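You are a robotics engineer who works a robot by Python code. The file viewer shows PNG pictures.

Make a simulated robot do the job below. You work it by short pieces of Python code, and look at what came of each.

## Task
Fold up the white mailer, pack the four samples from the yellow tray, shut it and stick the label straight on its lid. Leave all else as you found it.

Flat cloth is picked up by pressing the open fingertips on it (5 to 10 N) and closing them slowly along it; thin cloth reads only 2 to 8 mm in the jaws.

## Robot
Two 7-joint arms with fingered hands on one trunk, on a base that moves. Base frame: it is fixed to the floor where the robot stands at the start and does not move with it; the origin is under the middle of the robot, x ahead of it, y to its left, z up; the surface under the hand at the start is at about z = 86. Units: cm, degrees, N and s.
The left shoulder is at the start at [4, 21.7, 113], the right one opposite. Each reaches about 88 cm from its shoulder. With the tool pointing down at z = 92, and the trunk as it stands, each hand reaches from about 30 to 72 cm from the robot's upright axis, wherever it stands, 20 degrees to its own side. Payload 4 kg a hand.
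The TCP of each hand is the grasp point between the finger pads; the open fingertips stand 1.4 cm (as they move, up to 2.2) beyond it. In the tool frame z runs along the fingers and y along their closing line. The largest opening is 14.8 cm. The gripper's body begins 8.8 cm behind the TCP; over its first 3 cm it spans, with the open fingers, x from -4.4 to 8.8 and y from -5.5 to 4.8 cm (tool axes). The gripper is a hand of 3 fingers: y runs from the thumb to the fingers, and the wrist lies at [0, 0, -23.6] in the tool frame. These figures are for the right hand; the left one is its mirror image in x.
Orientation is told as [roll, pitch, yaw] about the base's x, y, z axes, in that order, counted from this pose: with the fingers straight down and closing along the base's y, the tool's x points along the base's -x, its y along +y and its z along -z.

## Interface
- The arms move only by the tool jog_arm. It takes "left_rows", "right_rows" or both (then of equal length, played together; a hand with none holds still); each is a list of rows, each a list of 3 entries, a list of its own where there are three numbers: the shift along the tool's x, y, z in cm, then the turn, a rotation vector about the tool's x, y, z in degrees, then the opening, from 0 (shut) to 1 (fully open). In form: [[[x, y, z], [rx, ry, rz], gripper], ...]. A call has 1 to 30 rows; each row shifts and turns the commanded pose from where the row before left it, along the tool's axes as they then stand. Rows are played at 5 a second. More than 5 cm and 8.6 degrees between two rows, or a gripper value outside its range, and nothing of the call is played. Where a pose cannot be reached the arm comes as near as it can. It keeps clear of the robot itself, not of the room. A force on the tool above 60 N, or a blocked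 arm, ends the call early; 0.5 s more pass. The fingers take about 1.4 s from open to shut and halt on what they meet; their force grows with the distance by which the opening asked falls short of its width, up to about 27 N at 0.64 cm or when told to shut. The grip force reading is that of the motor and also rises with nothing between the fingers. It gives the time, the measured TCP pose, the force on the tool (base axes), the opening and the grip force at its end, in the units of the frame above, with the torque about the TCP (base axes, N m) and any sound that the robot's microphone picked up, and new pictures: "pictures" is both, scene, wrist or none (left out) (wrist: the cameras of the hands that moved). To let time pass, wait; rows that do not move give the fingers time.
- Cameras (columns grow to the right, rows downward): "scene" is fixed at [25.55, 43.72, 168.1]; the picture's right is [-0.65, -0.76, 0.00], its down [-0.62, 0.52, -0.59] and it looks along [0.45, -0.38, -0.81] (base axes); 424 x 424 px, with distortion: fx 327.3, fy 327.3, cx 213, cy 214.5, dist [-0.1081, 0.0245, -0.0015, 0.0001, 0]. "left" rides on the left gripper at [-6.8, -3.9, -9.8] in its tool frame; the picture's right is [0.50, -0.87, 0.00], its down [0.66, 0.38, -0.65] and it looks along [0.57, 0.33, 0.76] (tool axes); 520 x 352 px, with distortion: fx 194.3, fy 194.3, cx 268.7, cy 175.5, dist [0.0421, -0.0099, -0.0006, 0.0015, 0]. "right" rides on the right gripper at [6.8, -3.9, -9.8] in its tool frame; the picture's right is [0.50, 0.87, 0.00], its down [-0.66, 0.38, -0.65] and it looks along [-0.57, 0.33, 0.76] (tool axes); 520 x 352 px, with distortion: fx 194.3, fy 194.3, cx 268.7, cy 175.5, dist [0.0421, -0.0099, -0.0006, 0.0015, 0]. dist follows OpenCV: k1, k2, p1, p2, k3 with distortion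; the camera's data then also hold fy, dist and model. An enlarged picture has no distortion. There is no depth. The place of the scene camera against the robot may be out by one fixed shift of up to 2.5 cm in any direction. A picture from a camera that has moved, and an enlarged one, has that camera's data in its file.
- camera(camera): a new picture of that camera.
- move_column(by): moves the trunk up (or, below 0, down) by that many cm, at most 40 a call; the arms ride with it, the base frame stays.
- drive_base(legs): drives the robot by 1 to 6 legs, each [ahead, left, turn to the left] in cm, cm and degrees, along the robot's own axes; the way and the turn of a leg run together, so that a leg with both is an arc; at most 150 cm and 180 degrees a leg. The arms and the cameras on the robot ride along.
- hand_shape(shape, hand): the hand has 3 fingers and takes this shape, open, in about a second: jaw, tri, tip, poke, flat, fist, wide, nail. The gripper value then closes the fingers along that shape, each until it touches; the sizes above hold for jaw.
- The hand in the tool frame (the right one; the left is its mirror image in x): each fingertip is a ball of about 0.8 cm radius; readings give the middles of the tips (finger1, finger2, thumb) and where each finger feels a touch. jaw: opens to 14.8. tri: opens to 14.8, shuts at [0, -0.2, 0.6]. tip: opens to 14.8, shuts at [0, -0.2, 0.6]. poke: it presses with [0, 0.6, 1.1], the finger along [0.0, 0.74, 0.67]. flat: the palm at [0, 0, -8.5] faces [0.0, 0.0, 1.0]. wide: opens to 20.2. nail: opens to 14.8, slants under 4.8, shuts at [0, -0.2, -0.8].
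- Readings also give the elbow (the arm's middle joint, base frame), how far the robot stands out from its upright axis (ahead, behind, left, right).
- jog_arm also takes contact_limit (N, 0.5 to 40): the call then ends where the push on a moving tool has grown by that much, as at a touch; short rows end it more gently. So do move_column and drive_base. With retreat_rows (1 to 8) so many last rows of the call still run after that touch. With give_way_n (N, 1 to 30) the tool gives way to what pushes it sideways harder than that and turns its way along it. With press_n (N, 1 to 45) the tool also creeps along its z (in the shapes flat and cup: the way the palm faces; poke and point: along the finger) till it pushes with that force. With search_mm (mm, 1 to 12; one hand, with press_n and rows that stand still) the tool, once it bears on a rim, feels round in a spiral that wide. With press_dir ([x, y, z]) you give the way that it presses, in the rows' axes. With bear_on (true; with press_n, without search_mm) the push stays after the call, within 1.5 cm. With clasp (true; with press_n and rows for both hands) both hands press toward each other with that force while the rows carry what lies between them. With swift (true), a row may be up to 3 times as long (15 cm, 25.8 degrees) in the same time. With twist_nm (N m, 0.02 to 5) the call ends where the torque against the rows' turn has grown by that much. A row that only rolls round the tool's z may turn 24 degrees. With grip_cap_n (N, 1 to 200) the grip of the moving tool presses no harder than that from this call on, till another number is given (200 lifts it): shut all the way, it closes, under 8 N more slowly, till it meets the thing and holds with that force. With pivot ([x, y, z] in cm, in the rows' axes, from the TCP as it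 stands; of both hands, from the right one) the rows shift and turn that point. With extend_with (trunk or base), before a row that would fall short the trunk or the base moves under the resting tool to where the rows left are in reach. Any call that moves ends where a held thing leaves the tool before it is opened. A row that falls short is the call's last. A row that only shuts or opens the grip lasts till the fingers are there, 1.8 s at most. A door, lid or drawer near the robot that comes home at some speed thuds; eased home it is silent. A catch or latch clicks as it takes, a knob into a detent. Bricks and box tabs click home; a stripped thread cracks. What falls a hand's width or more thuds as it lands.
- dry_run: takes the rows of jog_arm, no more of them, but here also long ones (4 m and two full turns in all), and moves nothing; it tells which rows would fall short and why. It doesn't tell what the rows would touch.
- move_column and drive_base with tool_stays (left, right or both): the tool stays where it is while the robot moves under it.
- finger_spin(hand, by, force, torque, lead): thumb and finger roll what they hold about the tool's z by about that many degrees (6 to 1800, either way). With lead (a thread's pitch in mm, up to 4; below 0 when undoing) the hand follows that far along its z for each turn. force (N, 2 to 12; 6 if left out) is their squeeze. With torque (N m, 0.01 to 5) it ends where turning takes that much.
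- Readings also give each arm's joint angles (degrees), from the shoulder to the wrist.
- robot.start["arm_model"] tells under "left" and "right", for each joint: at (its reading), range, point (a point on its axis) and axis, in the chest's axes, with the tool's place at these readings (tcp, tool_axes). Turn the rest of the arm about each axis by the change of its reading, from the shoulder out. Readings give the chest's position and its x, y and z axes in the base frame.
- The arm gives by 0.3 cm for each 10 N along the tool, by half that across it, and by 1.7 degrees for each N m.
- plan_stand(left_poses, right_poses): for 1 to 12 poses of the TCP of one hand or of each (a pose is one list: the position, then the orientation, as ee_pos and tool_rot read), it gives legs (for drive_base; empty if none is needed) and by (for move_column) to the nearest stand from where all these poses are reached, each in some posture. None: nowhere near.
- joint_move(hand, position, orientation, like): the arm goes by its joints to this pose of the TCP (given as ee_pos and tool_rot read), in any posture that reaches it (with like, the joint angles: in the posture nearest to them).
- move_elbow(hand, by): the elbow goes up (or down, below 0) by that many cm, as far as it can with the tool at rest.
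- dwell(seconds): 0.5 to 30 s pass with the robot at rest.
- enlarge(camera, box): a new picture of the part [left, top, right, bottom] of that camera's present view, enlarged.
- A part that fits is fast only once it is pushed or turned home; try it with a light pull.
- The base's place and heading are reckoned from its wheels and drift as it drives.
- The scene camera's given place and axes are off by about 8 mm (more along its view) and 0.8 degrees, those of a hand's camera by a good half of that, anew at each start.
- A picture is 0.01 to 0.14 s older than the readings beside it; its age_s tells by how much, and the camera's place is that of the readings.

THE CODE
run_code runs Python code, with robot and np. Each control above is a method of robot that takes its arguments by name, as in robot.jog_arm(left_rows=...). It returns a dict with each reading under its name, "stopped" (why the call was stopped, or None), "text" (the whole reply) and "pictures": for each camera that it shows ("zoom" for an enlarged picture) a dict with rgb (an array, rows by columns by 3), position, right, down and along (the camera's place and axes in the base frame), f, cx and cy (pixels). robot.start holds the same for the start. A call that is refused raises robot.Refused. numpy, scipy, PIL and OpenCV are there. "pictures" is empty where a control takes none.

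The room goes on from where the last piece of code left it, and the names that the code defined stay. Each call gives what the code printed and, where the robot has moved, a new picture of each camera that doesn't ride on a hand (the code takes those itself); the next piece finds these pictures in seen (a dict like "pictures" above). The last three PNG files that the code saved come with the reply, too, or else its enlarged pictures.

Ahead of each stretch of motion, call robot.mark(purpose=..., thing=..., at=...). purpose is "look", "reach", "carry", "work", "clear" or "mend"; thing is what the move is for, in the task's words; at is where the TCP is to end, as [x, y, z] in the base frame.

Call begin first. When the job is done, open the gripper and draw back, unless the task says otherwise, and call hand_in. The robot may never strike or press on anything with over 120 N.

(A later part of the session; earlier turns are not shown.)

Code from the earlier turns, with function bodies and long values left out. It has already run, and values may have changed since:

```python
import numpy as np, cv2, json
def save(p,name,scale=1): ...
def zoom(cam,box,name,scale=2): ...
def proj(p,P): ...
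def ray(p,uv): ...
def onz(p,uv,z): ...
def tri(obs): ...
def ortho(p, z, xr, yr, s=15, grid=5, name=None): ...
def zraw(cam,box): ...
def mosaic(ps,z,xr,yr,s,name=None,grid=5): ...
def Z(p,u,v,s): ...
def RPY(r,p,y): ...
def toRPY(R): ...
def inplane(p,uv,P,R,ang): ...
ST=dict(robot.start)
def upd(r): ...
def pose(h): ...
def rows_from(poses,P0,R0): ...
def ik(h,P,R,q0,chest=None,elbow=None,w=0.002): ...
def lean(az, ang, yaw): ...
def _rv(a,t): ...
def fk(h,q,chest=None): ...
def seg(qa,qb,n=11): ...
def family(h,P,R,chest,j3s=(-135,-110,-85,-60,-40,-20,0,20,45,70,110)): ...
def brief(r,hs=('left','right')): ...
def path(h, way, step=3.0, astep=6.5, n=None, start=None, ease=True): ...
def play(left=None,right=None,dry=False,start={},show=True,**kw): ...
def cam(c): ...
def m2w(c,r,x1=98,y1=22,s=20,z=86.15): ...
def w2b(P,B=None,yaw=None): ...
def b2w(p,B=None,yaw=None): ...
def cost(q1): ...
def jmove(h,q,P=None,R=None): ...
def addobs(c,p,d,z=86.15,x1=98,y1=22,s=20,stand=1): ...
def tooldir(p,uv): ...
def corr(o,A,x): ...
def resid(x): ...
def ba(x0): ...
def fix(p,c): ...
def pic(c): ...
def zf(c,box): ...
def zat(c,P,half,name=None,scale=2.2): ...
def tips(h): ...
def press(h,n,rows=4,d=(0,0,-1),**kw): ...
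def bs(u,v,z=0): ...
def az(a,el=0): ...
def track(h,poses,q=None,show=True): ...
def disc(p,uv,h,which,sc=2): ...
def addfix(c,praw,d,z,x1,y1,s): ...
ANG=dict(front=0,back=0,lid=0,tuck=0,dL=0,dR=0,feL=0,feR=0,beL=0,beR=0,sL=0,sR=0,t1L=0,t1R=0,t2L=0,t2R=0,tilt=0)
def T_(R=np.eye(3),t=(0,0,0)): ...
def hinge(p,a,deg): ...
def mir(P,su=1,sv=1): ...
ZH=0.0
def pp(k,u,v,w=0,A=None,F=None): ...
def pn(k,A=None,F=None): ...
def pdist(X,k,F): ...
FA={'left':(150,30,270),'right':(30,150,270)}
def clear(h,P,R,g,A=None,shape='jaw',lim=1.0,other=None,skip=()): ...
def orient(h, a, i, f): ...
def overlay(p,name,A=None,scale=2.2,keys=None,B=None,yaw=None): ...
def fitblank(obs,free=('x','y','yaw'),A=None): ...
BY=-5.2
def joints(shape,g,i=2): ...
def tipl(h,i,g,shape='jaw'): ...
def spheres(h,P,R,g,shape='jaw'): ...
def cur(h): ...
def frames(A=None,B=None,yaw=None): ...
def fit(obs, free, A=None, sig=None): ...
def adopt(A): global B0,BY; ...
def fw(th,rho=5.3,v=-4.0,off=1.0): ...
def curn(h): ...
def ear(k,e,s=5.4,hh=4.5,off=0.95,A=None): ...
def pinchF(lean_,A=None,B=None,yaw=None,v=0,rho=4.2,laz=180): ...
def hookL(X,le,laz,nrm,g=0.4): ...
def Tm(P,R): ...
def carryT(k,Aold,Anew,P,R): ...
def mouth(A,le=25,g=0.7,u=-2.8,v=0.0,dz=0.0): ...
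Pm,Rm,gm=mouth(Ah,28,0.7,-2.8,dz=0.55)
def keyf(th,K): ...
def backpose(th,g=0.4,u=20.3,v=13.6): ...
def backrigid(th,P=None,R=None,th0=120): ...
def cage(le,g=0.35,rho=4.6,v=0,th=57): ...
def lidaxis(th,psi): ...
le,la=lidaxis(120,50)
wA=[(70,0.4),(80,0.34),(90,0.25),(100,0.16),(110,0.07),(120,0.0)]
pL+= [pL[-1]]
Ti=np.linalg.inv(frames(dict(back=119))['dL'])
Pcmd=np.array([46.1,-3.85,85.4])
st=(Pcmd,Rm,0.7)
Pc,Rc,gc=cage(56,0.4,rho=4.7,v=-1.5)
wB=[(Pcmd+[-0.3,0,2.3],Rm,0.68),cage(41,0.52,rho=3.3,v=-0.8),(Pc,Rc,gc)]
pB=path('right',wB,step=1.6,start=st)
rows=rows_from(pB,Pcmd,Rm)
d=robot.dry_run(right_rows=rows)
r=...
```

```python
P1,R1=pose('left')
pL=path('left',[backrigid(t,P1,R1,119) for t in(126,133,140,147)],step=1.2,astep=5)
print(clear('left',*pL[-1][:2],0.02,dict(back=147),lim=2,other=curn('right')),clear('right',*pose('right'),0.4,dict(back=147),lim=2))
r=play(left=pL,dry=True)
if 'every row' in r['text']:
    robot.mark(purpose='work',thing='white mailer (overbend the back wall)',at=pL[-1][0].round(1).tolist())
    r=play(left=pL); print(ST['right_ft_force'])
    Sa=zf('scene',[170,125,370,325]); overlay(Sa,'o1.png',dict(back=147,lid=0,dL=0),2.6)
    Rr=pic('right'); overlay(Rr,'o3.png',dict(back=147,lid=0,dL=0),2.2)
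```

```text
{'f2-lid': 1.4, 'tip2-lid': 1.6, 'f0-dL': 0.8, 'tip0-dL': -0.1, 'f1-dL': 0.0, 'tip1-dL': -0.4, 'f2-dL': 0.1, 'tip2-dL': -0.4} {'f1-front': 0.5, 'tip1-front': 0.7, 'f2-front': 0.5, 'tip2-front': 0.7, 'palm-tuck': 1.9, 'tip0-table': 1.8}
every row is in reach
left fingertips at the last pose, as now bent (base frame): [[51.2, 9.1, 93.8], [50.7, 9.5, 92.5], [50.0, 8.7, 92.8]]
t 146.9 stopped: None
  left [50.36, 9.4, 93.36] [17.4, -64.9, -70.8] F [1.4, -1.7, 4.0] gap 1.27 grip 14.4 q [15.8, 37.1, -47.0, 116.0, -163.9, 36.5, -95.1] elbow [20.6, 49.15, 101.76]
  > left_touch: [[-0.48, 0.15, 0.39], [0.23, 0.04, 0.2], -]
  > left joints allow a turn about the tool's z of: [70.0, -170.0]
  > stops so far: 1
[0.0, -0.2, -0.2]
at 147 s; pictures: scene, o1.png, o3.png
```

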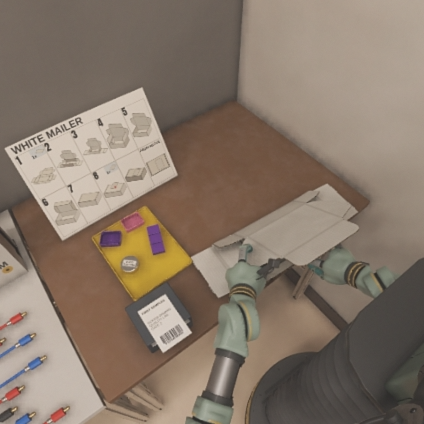

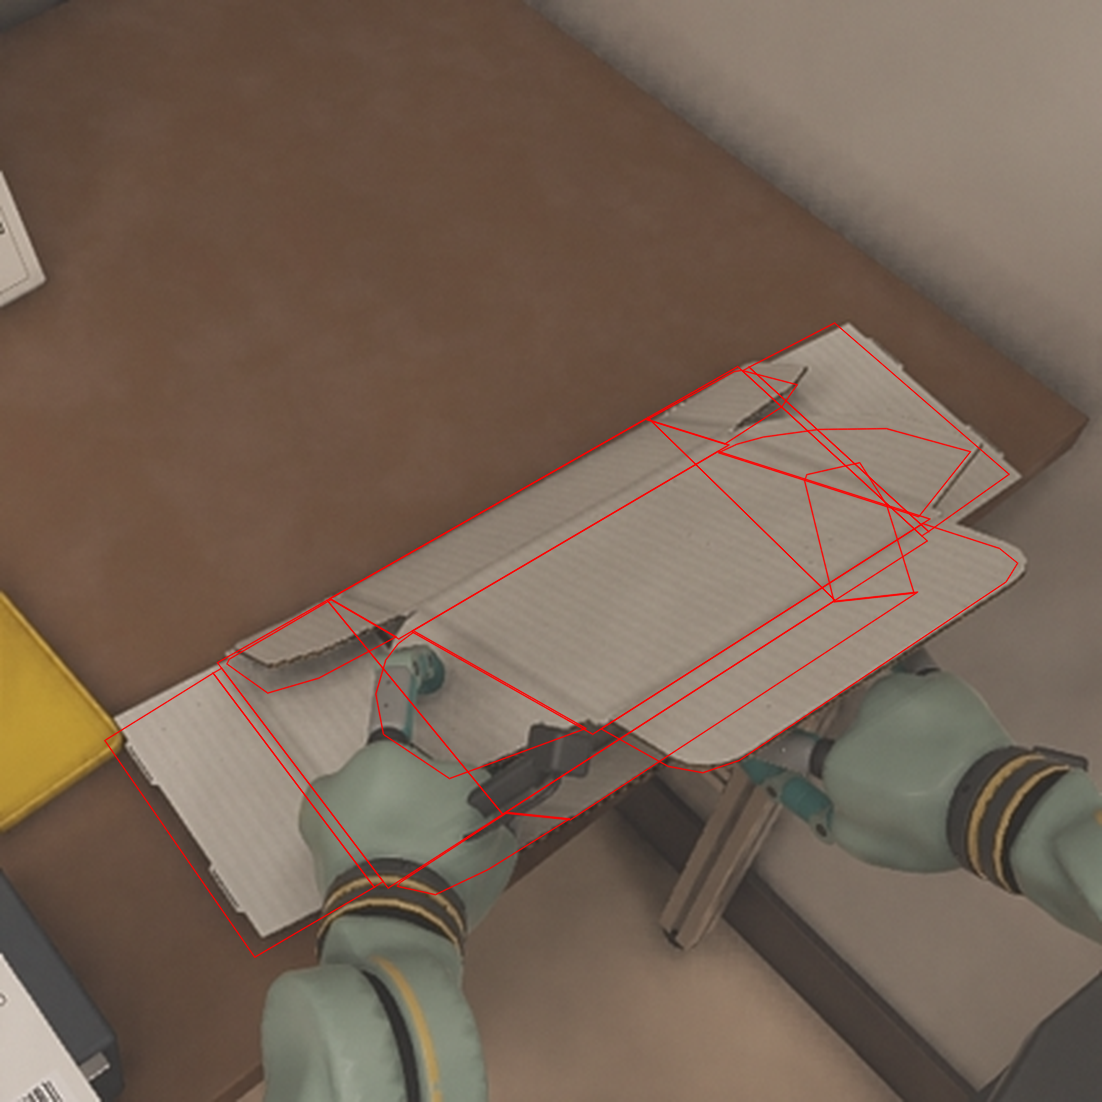

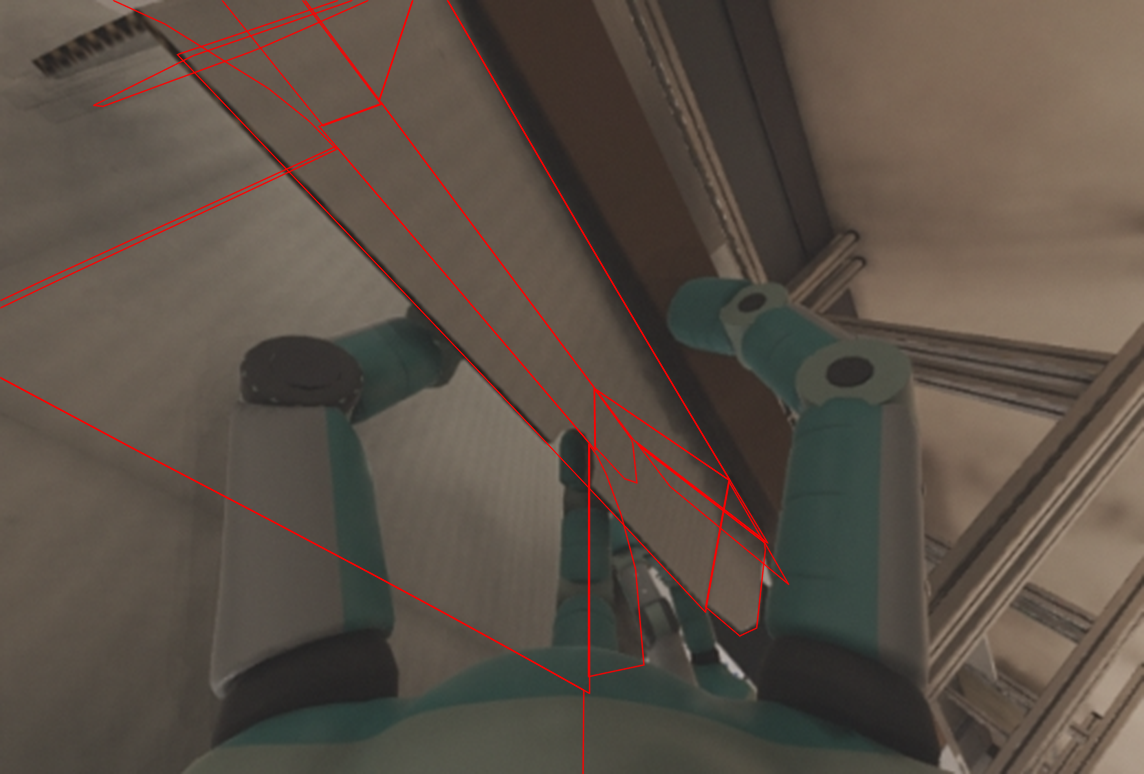

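```python
s=2.6
obs=[(Sa,s,'beL',(13.03,18.82),(268,668)),(Sa,s,'beR',(13.03,-18.82),(806,367)),(Sa,s,'dR',(27.02,-16.95),(982,445)),
(Sa,s,'iR',(7.1,-26.65),(849,323)),(Sa,s,'iR',(-7.1,-26.65),(1020,476)),(Sa,s,'iL',(7.1,26.65),(114,718)),(Sa,s,'iL',(-7.1,26.65),(262,937)),
(Sa,s,'back',(14.9,11.6),(404,617)),(Sa,s,'lid',(29.8,-10.85),(937,514))]
A6=fit(obs,['dx','dy','dyaw','back','lid','sL'],dict(back=138,lid=10,sL=7))
z=zf('scene',[185,235,275,325]); save(z,'o1.png',2.4)
L=pic('left'); overlay(L,'o2.png',A6,2.2)
z=zf('right',[0,0,170,115]); overlay(z,'o3.png',A6,2.0)
print(pp('feR',-13.03,-18.82,0,A6),pp('feR',-14.26,-16.35,0,A6))
Ti=np.linalg.inv(frames(A6)['dR']); print(Ti@np.r_[pp('feR',-13.03,-18.82,0,A6),1])
```

```text
{'dx': (-0.21, 0.1), 'dy': (-0.6, 0.1), 'dyaw': (-0.77, 0.1), 'back': (137.4, 1.0), 'lid': (13.55, 1.4), 'sL': (4.87, 1.1)} max err 0.23
[ 45.34 -17.83  94.28] [ 42.81 -16.85  94.01]
[ 22.99 -13.47   0.63   1.  ]
at 147 s; pictures: o1.png, o2.png, o3.png
```

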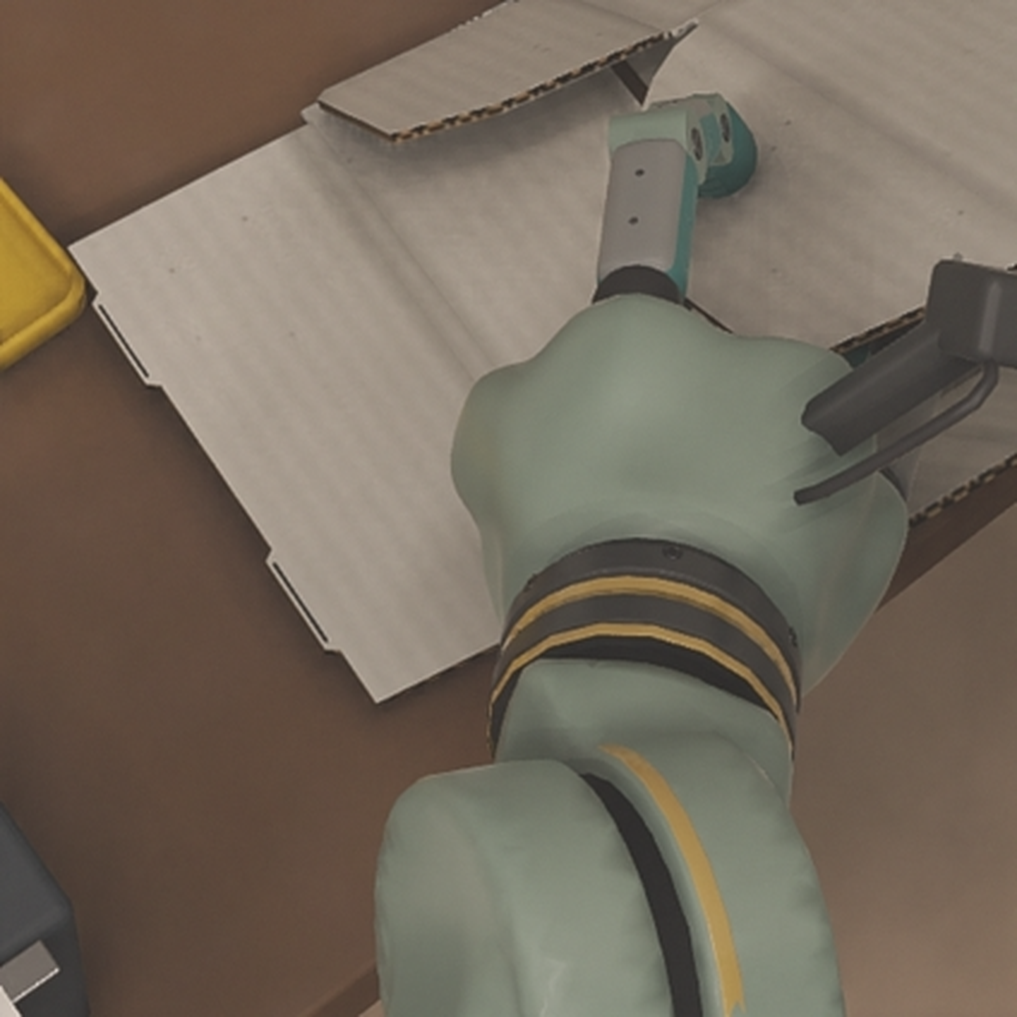

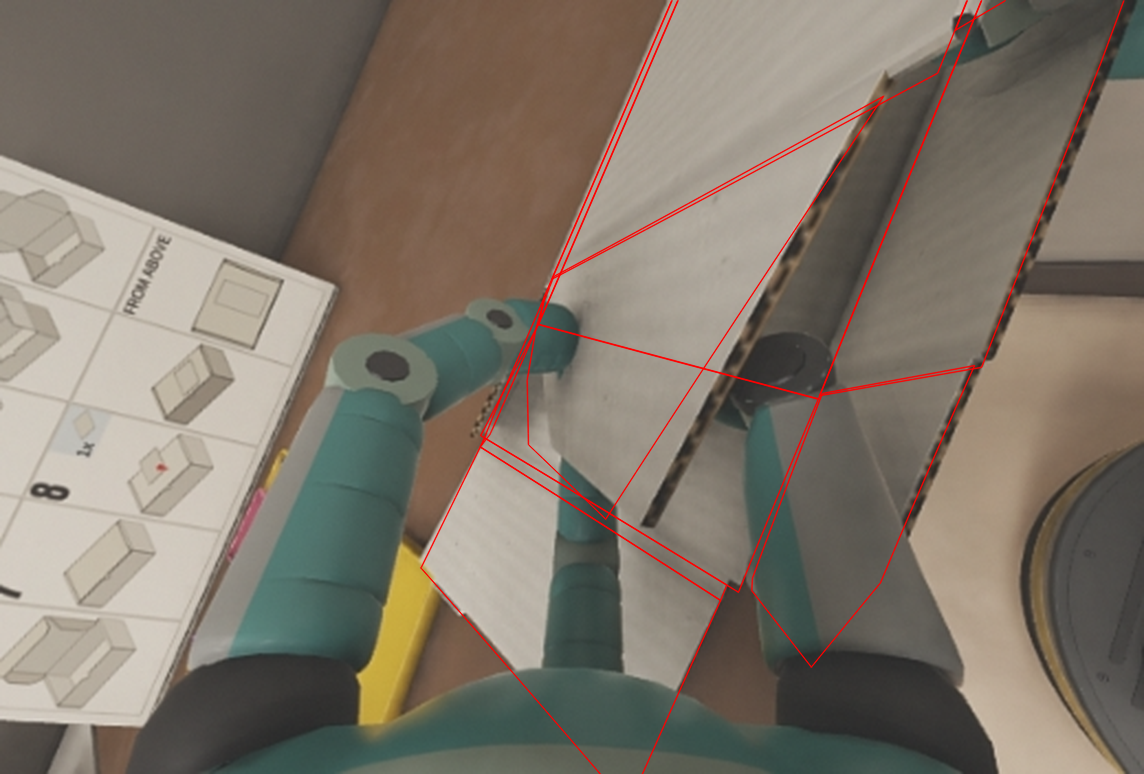

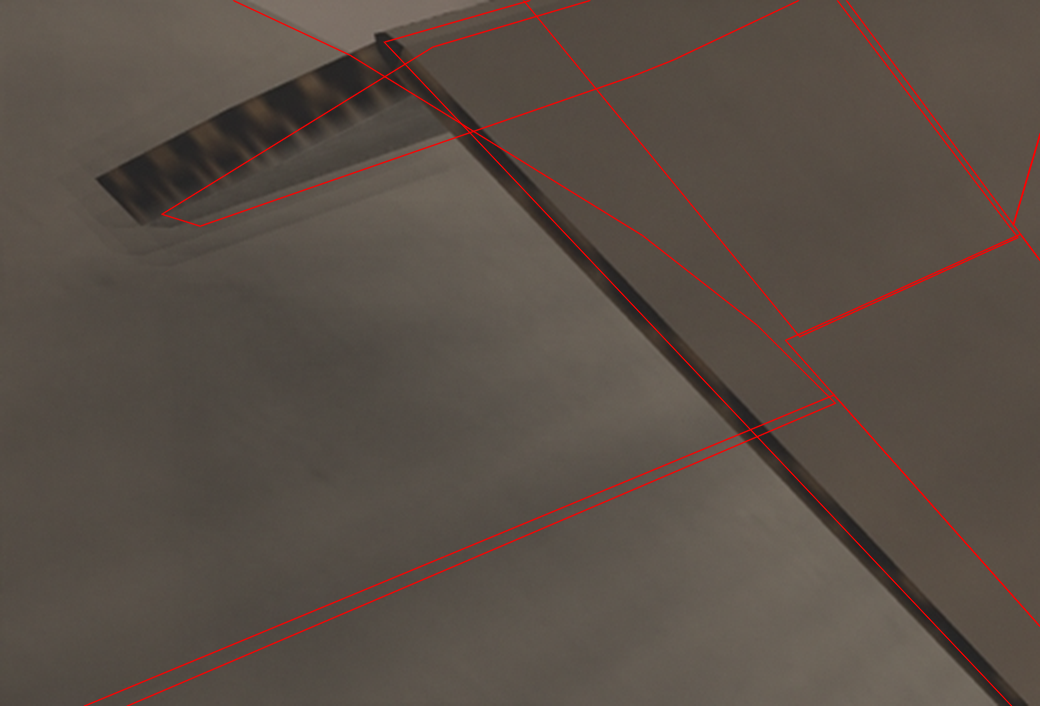

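```python
adopt(dict(A6,back=137,lid=13)); 
P1,R1=pose('left')
n=15
u=np.linspace(0,1,n+1)[1:]; u=u-0.35*np.sin(2*np.pi*u)/(2*np.pi)
ths=147-49*u
pL=[backrigid(t,P1,R1,147) for t in ths]
P0,R0=pose('right')
Pp,Rp=pinchF(33,dict(front=57),v=-3.5,rho=4.2)
Pq,Rq=pinchF(38,dict(front=57),v=-3.2,rho=4.3)
pR=[(P0,R0,0.4)]*3+path('right',[(Pq,Rq,0.3),(Pp,Rp,0.15)],n=9)+[(Pp,Rp,0.05),(Pp,Rp,0.0),(Pp,Rp,0.0)]
for t,l,rr in zip(ths,pL,pR):
    A=dict(back=t-10*(t-70)/77,lid=13*(t-70)/77)
    print(round(t),rr[0].round(1),round(rr[2],2),clear('right',*rr,A,lim=0.8,other=spheres('left',l[0],l[1],0.02)))
track('left',pL); track('right',pR)
play(left=pL,right=pR,dry=True)
for le in(6,12,18):
    P,R=pinchF(le,dict(front=86),v=-3.5,rho=4.2); print(le,P.round(1)); track('right',[(Pp,Rp),(P,R)])
```

```text
B0 [51.79 -5.23 86.18] yaw -7.5
145 [41.3 -5.  89.9] 0.4 {'f1-front': 0.6, 'f2-front': 0.6}
142 [41.3 -5.  89.9] 0.4 {'f1-front': 0.6, 'f2-front': 0.6}
140 [41.3 -5.  89.9] 0.4 {'f1-front': 0.6, 'f2-front': 0.6}
137 [41.3 -5.2 89.9] 0.39 {'f1-front': 0.7, 'f2-front': 0.7}
133 [41.2 -5.5 90. ] 0.38 {}
129 [41.2 -5.9 90.1] 0.36 {}
125 [41.2 -6.3 90.2] 0.35 {}
120 [41.2 -6.6 90.3] 0.33 {}
116 [41.2 -6.9 90.3] 0.31 {}
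112 [41.2 -7.1 90.3] 0.27 {'tip1-front': 0.7, 'tip2-front': 0.7}
108 [41.2 -7.2 90.3] 0.2 {'tip1-front': 0.5, 'tip2-front': 0.5}
105 [41.3 -7.3 90.3] 0.15 {'tip0-front': 0.6, 'f1-front': 0.7, 'tip1-front': 0.3, 'f2-front': 0.7, 'tip2-front': 0.3}
103 [41.3 -7.3 90.3] 0.05 {'tip0-front': -0.1, 'f1-front': 0.4, 'tip1-front': -0.1, 'f2-front': 0.4, 'tip2-front': -0.1}
100 [41.3 -7.3 90.3] 0.0 {'f0-front': 0.5, 'tip0-front': -0.5, 'f1-front': 0.2, 'tip1-front': -0.3, 'f2-front': 0.2, 'tip2-front': -0.3}
98 [41.3 -7.3 90.3] 0.0 {'f0-front': 0.5, 'tip0-front': -0.5, 'f1-front': 0.2, 'tip1-front': -0.3, 'f2-front': 0.2, 'tip2-front': -0.3}
    [  18.   37.  -48.  115. -161.   39.  -95.] 0.0 [ 22.  49. 103.]
    [  26.   38.  -50.  116. -155.   48.  -94.] 0.0 [ 25.  49. 105.]
    [  40.   37.  -52.  108. -138.   63.  -97.] 0.0 [ 31.  47. 109.]
    [  49.   33.  -54.   97. -127.   73. -102.] 0.0 [ 35.  45. 111.]
    [  56.   28.  -56.   83. -119.   82. -109.] 0.0 [ 38.  42. 114.]
    [ -4.  17. -47. 127. 119.  90.  84.] 0.0 [  3. -22.  95.]
    [ -3.  17. -46. 128. 121.  93.  81.] 0.0 [  4. -22.  95.]
    [  3.  17. -42. 132. 127. 113.  67.] 0.0 [  7. -22.  95.]
    [  9.  17. -41. 131. 129. 127.  59.] 0.0 [ 11. -23.  96.]
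    [ 10.  18. -41. 131. 130. 130.  58.] 0.0 [ 12. -23.  96.]
every row is in reach
left fingertips at the last pose, as now bent (base frame): [[60.6, 7.8, 98.9], [59.4, 8.4, 98.5], [59.1, 7.5, 99.1]]
right fingertips at the last pose, as now bent (base frame): [[38.5, -7.0, 87.7], [43.5, -4.5, 90.8], [42.7, -10.8, 90.8]]
6 [43.5 -7.6 90.9]
    [ 14.  21. -46. 131. 132. 130.  64.] 0.01 [ 13. -26.  98.]
    [ 34.  21. -46. 113. 154. 153.  54.] 0.0 [ 24. -27. 103.]
12 [43.5 -7.6 90.9]
    [ 14.  21. -46. 131. 132. 130.  64.] 0.01 [ 13. -26.  98.]
    [ 31.  22. -46. 118. 150. 150.  56.] 0.0 [ 23. -27. 102.]
18 [43.4 -7.6 90.9]
    [ 14.  21. -46. 131. 132. 130.  64.] 0.01 [ 13. -26.  98.]
    [ 28.  22. -46. 122. 145. 146.  58.] 0.0 [ 21. -26. 101.]
at 147 s; pictures: scene
```

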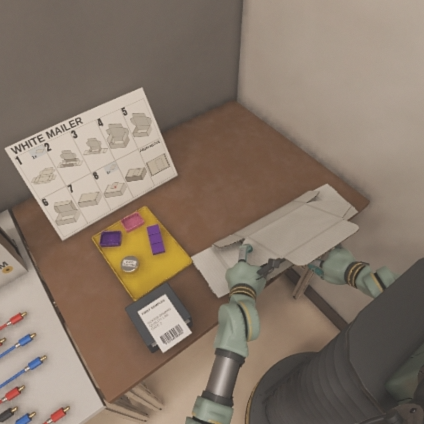

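```python
robot.mark(purpose='work',thing='white mailer (ease the back wall up, take the front wall)',at=pL[-1][0].round(1).tolist())
r=play(left=pL,right=pR,grip_cap_n=14)
Sa=zf('scene',[170,110,370,310]); overlay(Sa,'o1.png',dict(back=95,lid=4),2.6)
Rr=pic('right'); overlay(Rr,'o3.png',dict(back=95,lid=4),2.2)
print(tips('right'),ST['right_fingertips'])
```

```text
t 150.6 stopped: None
  left [59.48, 8.19, 99.19] [-31.6, -26.4, -32.9] F [-0.2, -0.9, 2.4] gap 1.19 grip 13.9 q [54.9, 28.2, -53.7, 84.2, -121.7, 83.7, -108.3] elbow [37.89, 42.14, 112.94]
  right [41.32, -7.48, 90.28] [-17.9, -28.1, 27.0] F [0.5, 0.1, 0.4] gap 0.2 grip 0.0 q [9.2, 17.3, -40.2, 132.4, 128.3, 131.1, 56.1] elbow [11.14, -22.77, 96.01]
  > left_touch: [[-0.34, 0.23, 0.38], [0.13, -0.01, 0.15], -]
  > right_touch: [[0.4, 0.17, 0.56], [-0.32, 0.88, 0.74], [0.57, -0.64, 0.72]]
  > left joints allow a turn about the tool's z of: [70.0, -300.0]
  > right joints allow a turn about the tool's z of: [60.0, -310.0]
  > stops so far: 1
[[40.72 -7.35 89.04]
 [42.24 -6.68 90.02]
 [42.01 -8.44 89.98]] [[1.0, 0.64, 0.71], [-0.92, 0.52, 0.66], [-0.02, -1.01, 0.69]]
at 151 s; pictures: scene, o1.png, o3.png
```

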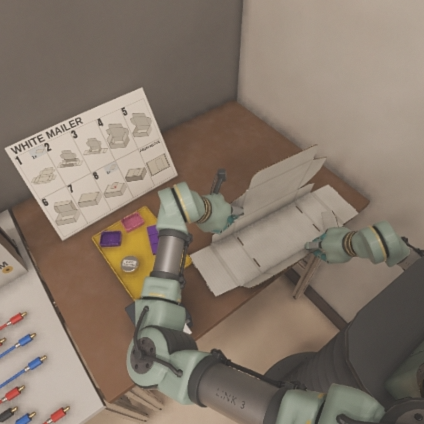

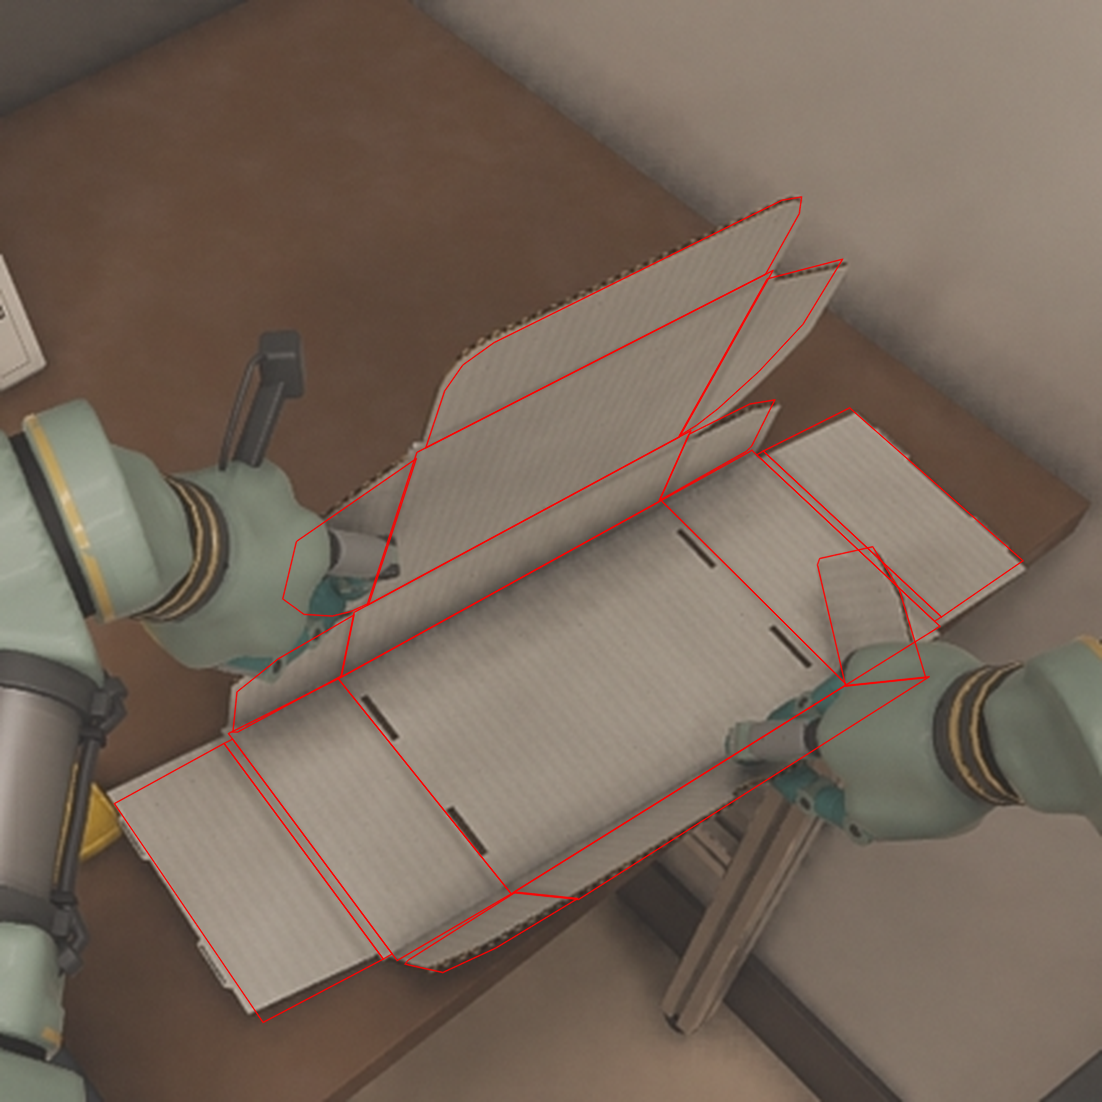

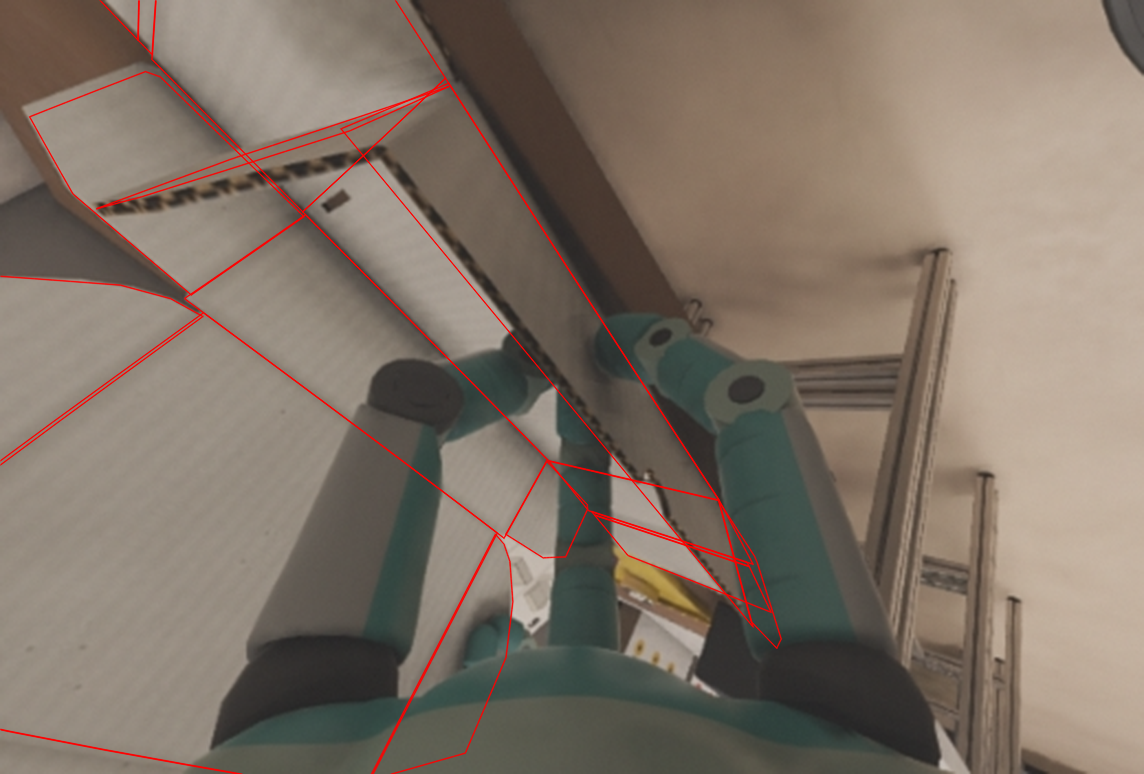

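```python
L=pic('left'); overlay(L,'o2.png',dict(back=95,lid=4,sL=0),2.2)
Sb=zf('scene',[185,225,275,315]); overlay(Sb,'o1.png',dict(back=95,lid=4,sL=0),2.6)
Rz=zf('right',[230,170,400,300]); overlay(Rz,'o3.png',dict(back=95,lid=4,sL=0),2.0)
```

```text
at 151 s; pictures: o2.png, o1.png, o3.png
```

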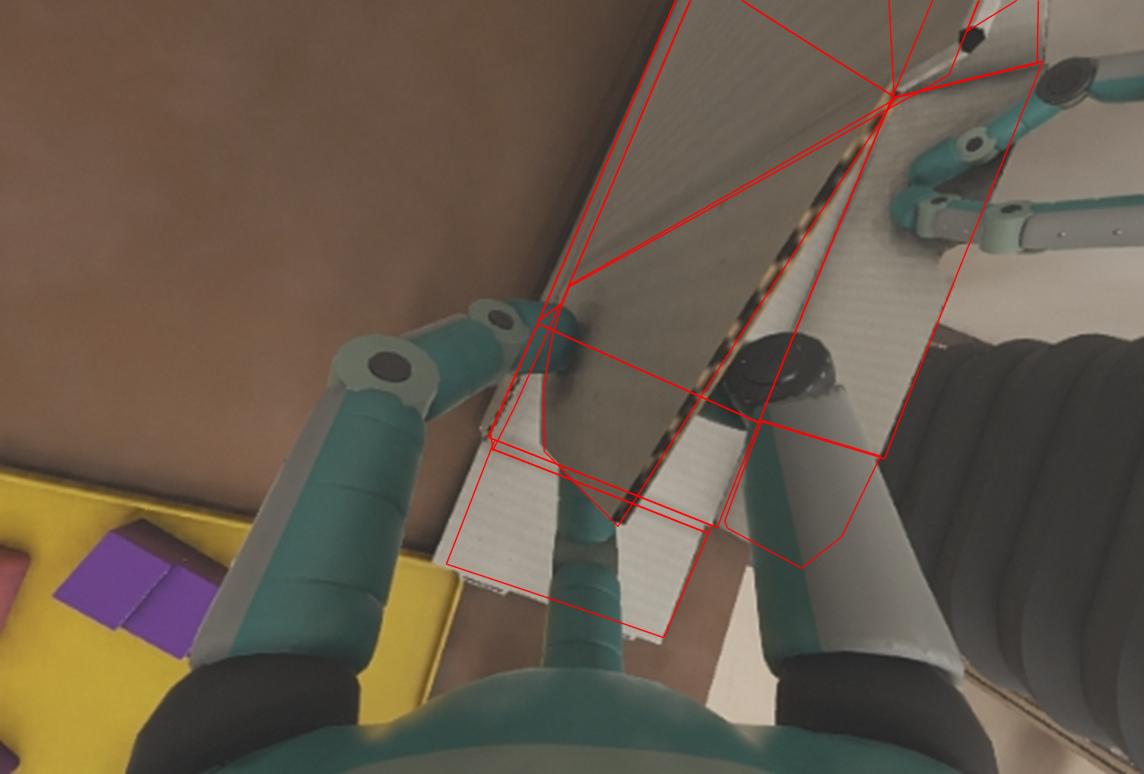

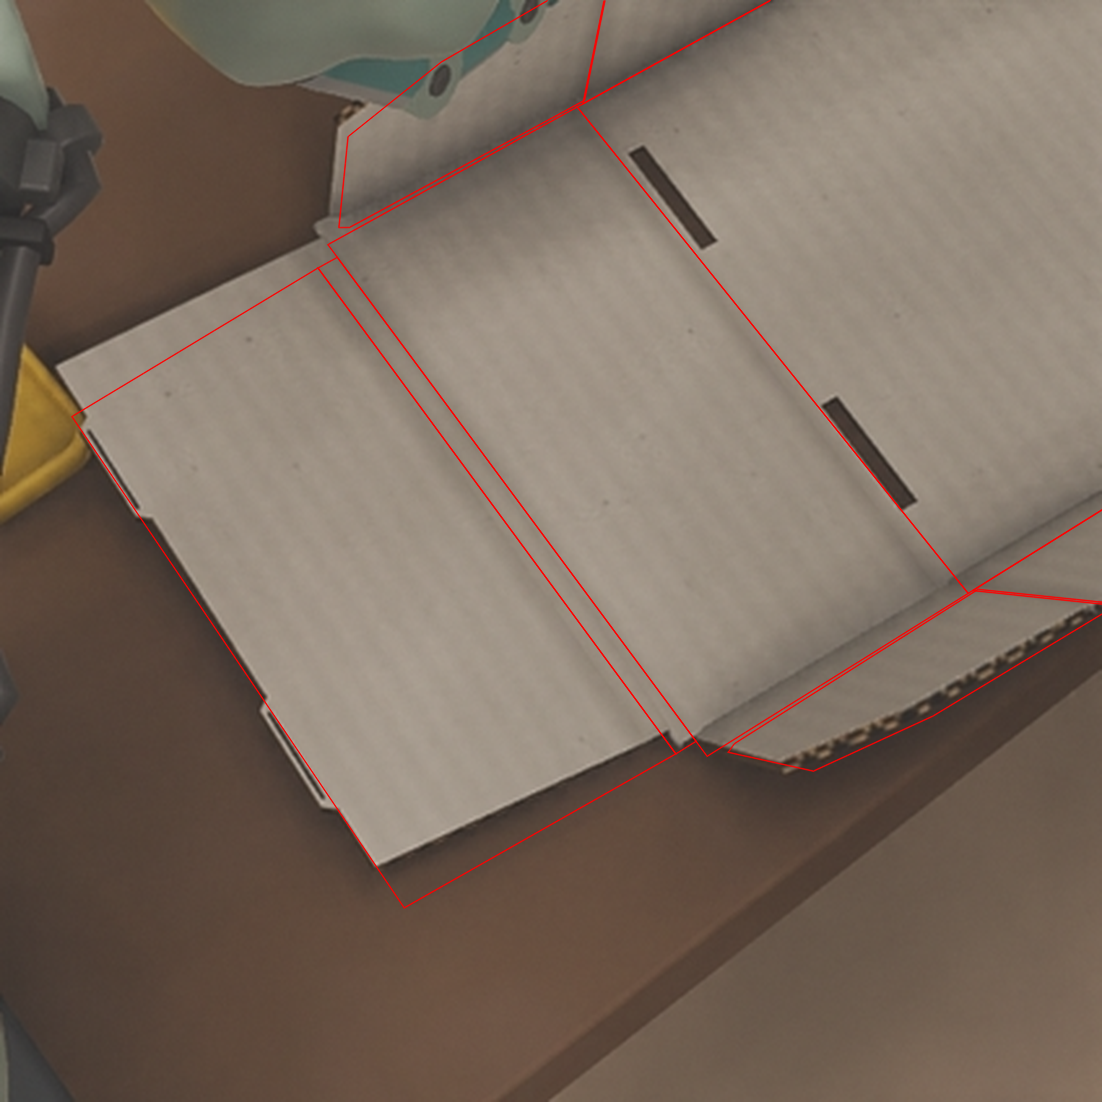

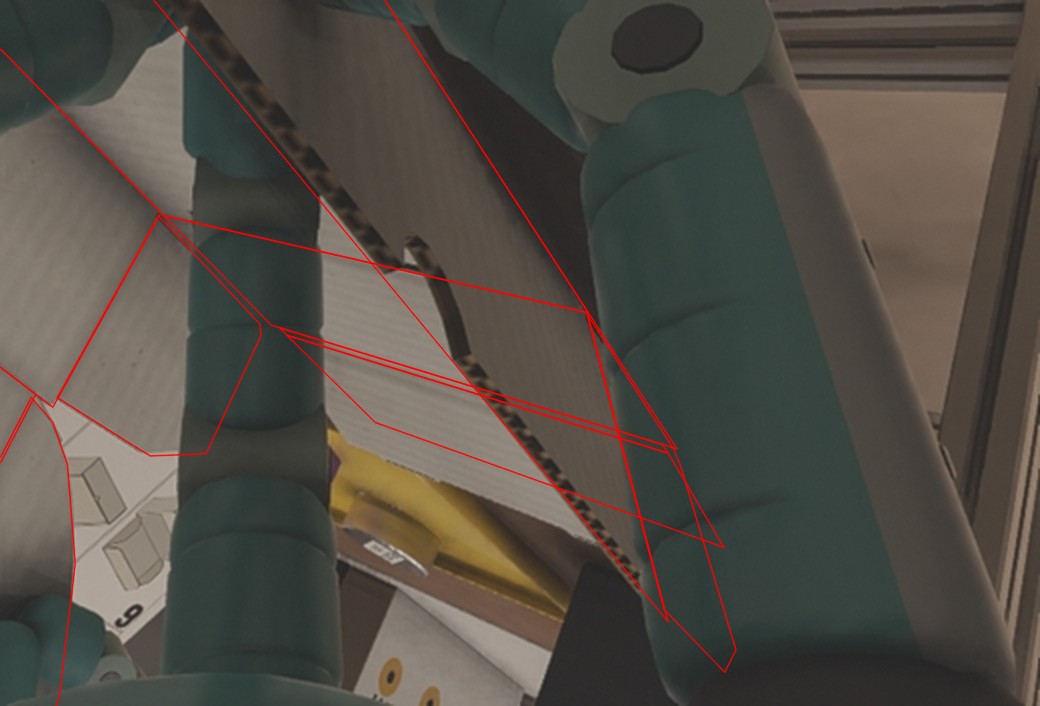

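```python
s=2.6; e=((7.1,26.65),(-7.1,26.65))
obs=[(Sb,s,'base',(4.06,11.25),(673,197)),(Sb,s,'base',(-4.06,11.25),(869,453)),(Sb,s,'sL',(7.8,19.1),(314,227)),(Sb,s,'sL',(-7.8,19.1),(680,747)),
(Sb,s,'iL',(7.1,26.65),(57,367)),(Sb,s,'iL',(-7.1,26.65),(377,864)),(Rz,2.0,'iL',e,(330,428)),(Rz,2.0,'iL',e,(580,540)),
(L,2.2,'iL',(7.1,26.65),(431,563)),(L,2.2,'iL',(-7.1,26.65),(660,643)),
(Sa,s,'base',(4.06,-11.25),(696,548)),(Sa,s,'base',(-4.06,-11.25),(790,646)),(Sa,s,'iR',(7.1,-26.65),(855,412)),(Sa,s,'iR',(-7.1,-26.65),(1024,568)),
(Sa,s,'beR',(13.03,-18.82),(780,405)),(Sa,s,'dR',(27.02,-16.95),(847,264)),(Sb,s,'beL',(13.03,18.82),(338,122))]
A7=fit(obs,['dx','dy','dyaw','sL','t1L','back','lid'],dict(back=95,lid=4,sL=2,t1L=5))
print(pp('iL',7.1,26.65,0,A7),pp('iL',-7.1,26.65,0,A7),pp('sL',0,19.1,0,A7),ZH)
e=((-14.8,-11.67),(-14.8,11.67))
A7=fit([(Rr,2.2,'front',e,(385,165)),(Rr,2.2,'front',e,(560,380))],['front'],A7)
```

```text
{'dx': (0.14, 0.0), 'dy': (0.12, 0.0), 'dyaw': (-1.32, 0.1), 'sL': (-1.83, 1.1), 't1L': (12.12, 2.3), 'back': (96.62, 0.9), 'lid': (2.11, 1.5)} max err 0.28
[62.89 19.75 87.28] [49.01 21.91 87.28] [54.82 13.56 85.95] 0.0
{'front': (55.45, 0.6)} max err 0.04
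at 151 s; pictures: none, as the robot has not moved
```

```python
adopt(dict(A7,sL=0,t1L=8.5,front=56)); 
P0,R0=pose('right')
def frontrot(th,dth_tool=None,P=None,R=None,th0=56):
    P=P0 if P is None else P; R=R0 if R is None else R
    Pn,_=carryT('front',dict(front=th0),dict(front=th),P,R)
    _,Rn=carryT('front',dict(front=th0),dict(front=th if dth_tool is None else th0+dth_tool),P,R)
    return Pn,Rn,0.0
pR=path('right',[frontrot(66,8),frontrot(76,16),frontrot(85,23)],n=8)
P1,R1=pose('left')
def relax(th,g):
    P,R,_=backrigid(th,P1,R1,97); X=P+R@tipl('left',0,0.02)
    return X-R@tipl('left',0,max(g,0.02)),R,g
wL=[relax(90,0.05),relax(80,0.2),relax(72,0.3)]
P,R,g=relax(66,0.33); wL.append((P+0.0,R,g))
pL=path('left',wL,n=8)
for w in wL: print(w[0].round(1),clear('left',*w,dict(back=70,lid=0),lim=1.0))
track('left',pL); track('right',pR)
d=play(left=pL,right=pR,dry=True)
```

```text
B0 [51.93 -5.11 86.18] yaw -8.8
[60.8  8.  99.4] {}
[62.   7.8 99.5] {'f0-dL': -0.8}
[63.2  7.6 99.5] {'f0-dL': -0.6, 'tip0-dL': -0.7}
[64.3  7.4 99.4] {'f0-dL': 0.8, 'tip0-dL': 0.1}
    [  57.   26.  -55.   79. -120.   86. -111.] 0.0 [ 39.  41. 114.]
    [  59.   25.  -55.   73. -118.   89. -113.] 0.0 [ 40.  40. 115.]
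    [  65.   19.  -58.   57. -114.   97. -121.] 0.0 [ 42.  36. 117.]
    [  72.    9.  -63.   29. -112.  109. -136.] 0.01 [ 44.  30. 121.]
    [  76.    2.  -65.   11. -113.  113. -145.] 1.37 [ 44.  25. 123.]
    [ 11.  17. -40. 131. 130. 134.  55.] 0.0 [ 13. -23.  96.]
    [ 14.  18. -40. 130. 131. 138.  53.] 0.0 [ 14. -23.  97.]
    [ 21.  19. -41. 126. 134. 148.  50.] 0.0 [ 18. -25.  99.]
    [ 26.  19. -41. 121. 139. 154.  47.] 0.0 [ 21. -25. 100.]
    [ 29.  19. -41. 117. 142. 157.  46.] 0.0 [ 22. -25. 101.]
left hand would fall short: row 7, 8 (row 7: the arm is stretched; short by 0.3 cm and 1.0 degrees; no clear posture reaches the last pose from here; it does with the base 10.0 cm ahead and 0.0 to the left; it does with the tool turned by [11.0, -24.0, 14.0] degrees about the base axes; with extend_with the robot looks for a place from which the rows are in reach)
left fingertips at the last pose, as now bent (base frame): [[65.3, 7.0, 98.6], [64.1, 7.6, 98.9], [64.1, 6.7, 99.5]]
right fingertips at the last pose, as now bent (base frame): [[42.5, -7.6, 90.0], [44.4, -6.9, 90.3], [44.0, -8.7, 90.3]]
at 151 s; pictures: scene
```

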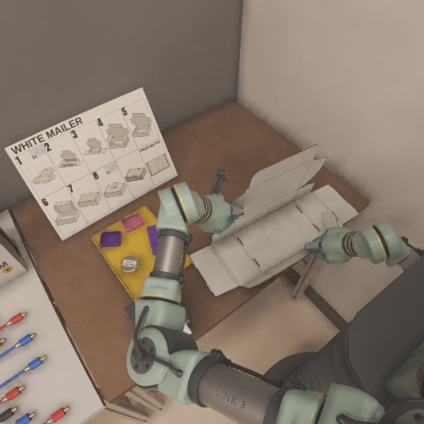

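```python
for g in(0,0.2,0.4,0.7,1): print(g,np.round(joints('jaw',g,0),2).tolist())
print(FA)
P,R=pose('left'); print('axis',-R[:,2],'f0 dir',R@az(FA['left'][0]))
```

```text
0 [[4.0, -8.8], [4.86, -3.58], [2.7, -0.4], [0.8, 0.6]]
0.2 [[4.0, -8.8], [5.22, -3.8], [3.87, -0.85], [2.28, 0.6]]
0.4 [[4.0, -8.8], [5.86, -4.03], [4.94, -1.2], [3.76, 0.6]]
0.7 [[4.0, -8.8], [6.45, -4.36], [6.41, -1.51], [5.98, 0.6]]
1 [[4.0, -8.8], [6.6, -4.7], [7.83, -1.52], [8.2, 0.6]]
{'left': (150, 30, 270), 'right': (30, 150, 270)}
axis [-0.03  0.65  0.76] f0 dir [ 0.98 -0.13  0.15]
at 151 s; pictures: none, as the robot has not moved
```

```python
ANG.update(lid=2,front=85)
RH=spheres('right',*pR[-1][:2],0.03)
def bw(a): return _rv([0,0,1],np.radians(BY))@np.asarray(a,float)
def hookpose(h,X,le,laz,roll,g,i=0):
    # laz in the blank's axes; finger i lies horizontally to the axis' right (+roll turns it upward)
    a=bw(az(laz,90-le)); side=np.cross(a,[0,0,1.]); side/=np.linalg.norm(side); up=np.cross(side,a)
    f=np.cos(np.radians(roll))*side+np.sin(np.radians(roll))*up
    R=orient(h,a,i,f); return X-R@tipl(h,i,g),R,g
def score(h,P,R,g,A,other,skip=(),lim=3,shape='jaw'):
    c=clear(h,P,R,g,A,shape=shape,lim=lim,other=other,skip=skip); 
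    return (min(c.values()),min(c,key=c.get)) if c else (lim,'')
TH=[(0,72),(20,85),(45,82),(70,76),(90,70),(120,63),(155,58)]
for e,th in TH:
    A=dict(back=th,beL=e); X=ear('beL',e,5.3,4.3,0.95,dict(back=th)); res=[]
    for g in(0.25,0.4):
      for le in(35,45,55,65):
        for laz in(90,105,120,140,160):
          for roll in(-60,-30,0):
            P,R,_=hookpose('left',X,le,laz,roll,g); c=clear('left',P,R,g,A,lim=3,other=RH,skip=[('tip0','beL')])
            if 'f0-beL' in c: c['f0-beL']+=0.7
            res.append((round(min(c.values()) if c else 3,1),g,le,laz,roll,min(c,key=c.get) if c else ''))
    res.sort(reverse=True); print(e,w2b(X).round(1),res[:6])
```

```text
0 [ 9.9 16.7  3.8] [(1.1, 0.25, 55, 90, -30, 'f0-beL'), (1.1, 0.25, 45, 90, 0, 'f0-beL'), (1.1, 0.25, 45, 90, -30, 'f0-beL'), (1.0, 0.4, 55, 90, -30, 'f0-beL'), (1.0, 0.25, 65, 90, -30, 'wrist-block'), (0.9, 0.4, 65, 90, -30, 'wrist-block')]
20 [ 7.2 16.7  4.3] [(1.4, 0.25, 55, 90, -30, 'f0-beL'), (1.4, 0.25, 45, 90, -30, 'f0-beL'), (1.4, 0.25, 35, 90, -30, 'f0-beL'), (1.3, 0.4, 55, 90, -30, 'f0-beL'), (1.3, 0.4, 45, 90, -30, 'f0-beL'), (1.3, 0.25, 55, 105, 0, 'f0-beL')]
45 [ 5.3 15.9  4.6] [(1.6, 0.25, 55, 90, -30, 'f0-beL'), (1.5, 0.4, 65, 90, -60, 'f0-beL'), (1.5, 0.4, 55, 90, -30, 'f0-beL'), (1.5, 0.4, 55, 90, -60, 'f0-beL'), (1.5, 0.25, 55, 105, -30, 'f0-beL'), (1.5, 0.25, 45, 105, -30, 'f0-beL')]
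70 [ 4.3 14.2  5.2] [(1.6, 0.4, 65, 105, -30, 'f0-beL'), (1.6, 0.4, 65, 105, -60, 'f0-beL'), (1.6, 0.4, 65, 90, -30, 'f0-beL'), (1.6, 0.4, 65, 90, -60, 'f0-beL'), (1.6, 0.4, 55, 105, -30, 'f0-beL'), (1.6, 0.4, 55, 105, -60, 'f0-beL')]
90 [ 4.2 12.4  5.8] [(1.6, 0.4, 65, 140, -30, 'f0-beL'), (1.6, 0.4, 65, 120, 0, 'f0-beL'), (1.6, 0.4, 65, 120, -30, 'f0-beL'), (1.6, 0.4, 65, 120, -60, 'f0-beL'), (1.6, 0.4, 65, 105, -30, 'f0-beL'), (1.6, 0.4, 65, 105, -60, 'f0-beL')]
120 [5.2 9.7 6.1] [(1.6, 0.4, 65, 160, -30, 'f0-beL'), (1.6, 0.4, 65, 140, -30, 'f0-beL'), (1.6, 0.4, 65, 140, -60, 'f0-beL'), (1.6, 0.4, 65, 120, -60, 'f0-beL'), (1.6, 0.4, 55, 160, 0, 'f0-beL'), (1.6, 0.4, 55, 160, -30, 'f0-beL')]
155 [7.4 7.1 5.2] [(1.5, 0.4, 65, 160, -30, 'f0-beL'), (1.5, 0.4, 65, 160, -60, 'f0-beL'), (1.5, 0.4, 55, 160, -30, 'f0-beL'), (1.5, 0.4, 55, 160, -60, 'f0-beL'), (1.5, 0.4, 45, 140, -60, 'f0-beL'), (1.4, 0.4, 65, 140, -60, 'f0-beL')]
at 151 s; pictures: none, as the robot has not moved
```

```python
KE=[(-15,50,97,-22,70),(0,50,96,-24,72),(20,50,97,-27,85),(45,50,100,-30,82),(70,49,106,-33,76),(90,48,112,-36,70),(120,45,125,-45,63),(158,42,138,-55,58)]
def earposeL(e,g=0.33,th=None,s=5.3,hh=4.2):
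    le,laz,ro,t=keyf(e,KE); t=t if th is None else th
    return hookpose('left',ear('beL',e,s,hh,1.0,dict(back=t)),le,laz,ro,g),dict(back=t,beL=max(e,0))
def flappose(th,u,v,g,le,laz,ro):
    return hookpose('left',pp('dL',u,v,-0.95,dict(back=th)),le,laz,ro,g)
Ti=np.linalg.inv(frames(dict(back=96.6))['dL']); print((tips('left')@Ti[:3,:3].T+Ti[:3,3]).round(2))
wL=[flappose(89,20.9,14.2,0.1,43,99,-2),flappose(77,20.3,14.7,0.28,47,99,-14),flappose(67,17.5,15.8,0.33,50,98,-21),earposeL(-9,th=70)[0]]
for w,th in zip(wL,(89,77,70,70)): print(w[0].round(1),clear('left',*w,dict(back=th),lim=1.0,other=RH))
pL=path('left',wL,step=2.0)
for w in pL[-5:]: print(w[0].round(1),clear('left',*w,dict(back=70),lim=1.0))
es=[0,20,45,70,90,120,140,158]
for e in es:
    w,A=earposeL(e); print(e,w[0].round(1),clear('left',*w,A,lim=1.3,other=RH))
track('left',pL+[earposeL(e)[0] for e in es]); print(len(pL))
pR=path('right',[frontrot(66,8),frontrot(76,16),frontrot(85,23)],n=len(pL)-2)
d=play(left=pL,right=pR,dry=True)
```

```text
[[20.88 14.15 -0.39]
 [20.75 14.57  0.97]
 [21.41 13.56  0.99]]
[61.1  7.8 99.6] {'f0-dL': 0.7, 'tip0-dL': -0.1, 'tip1-dL': 0.7, 'f2-dL': 0.6, 'tip2-dL': 0.3}
[62.5  7.5 99. ] {'f0-dL': 0.4, 'tip0-dL': -0.1}
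[63.4  8.2 96. ] {'tip0-dL': 0.7}
[62.2  9.3 90.8] {'tip0-beL': 0.7}
[63.4  8.4 95.4] {}
[63.3  8.7 93.9] {}
[63.   8.9 92.7] {'tip0-beL': 0.9}
[62.6  9.1 91.7] {'tip0-beL': 0.9}
[62.2  9.3 90.8] {'tip0-beL': 0.7}
0 [61.4  9.7 91.2] {'f0-beL': 0.3, 'tip0-beL': -0.1}
20 [58.7  9.9 91.9] {'f0-beL': 0.7, 'tip0-beL': -0.1}
45 [56.8  9.1 92.3] {'f0-beL': 0.8, 'tip0-beL': -0.1}
70 [55.7  7.2 93. ] {'f0-beL': 0.9, 'tip0-beL': -0.1}
90 [55.6  5.2 93.7] {'f0-beL': 0.9, 'tip0-beL': -0.1}
120 [56.9  1.6 94.2] {'f0-beL': 0.9, 'tip0-beL': -0.1}
140 [58.3 -0.3 94. ] {'f0-beL': 0.9, 'tip0-beL': -0.1}
158 [59.9 -1.7 93.5] {'f0-beL': 0.8, 'tip0-beL': -0.1}
    [  55.   27.  -53.   81. -121.   84. -108.] 0.0 [ 38.  42. 113.]
    [  55.   24.  -49.   72. -117.   86. -100.] 0.0 [ 39.  40. 113.]
    [  51.   20.  -46.   56. -112.   84. -106.] 0.0 [ 38.  38. 110.]
    [  40.   27.  -42.   80. -118.   79.  -81.] 0.0 [ 33.  42. 106.]
    [  45.   15.  -58.   90. -164.   73.   18.] 0.01 [ 36.  34. 107.]
12
every row is in reach
left fingertips at the last pose, as now bent (base frame): [[63.3, 9.3, 90.1], [61.9, 9.3, 90.3], [62.3, 8.5, 91.0]]
right fingertips at the last pose, as now bent (base frame): [[42.5, -7.6, 90.0], [44.4, -6.9, 90.3], [44.0, -8.7, 90.3]]
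at 151 s; pictures: scene
```

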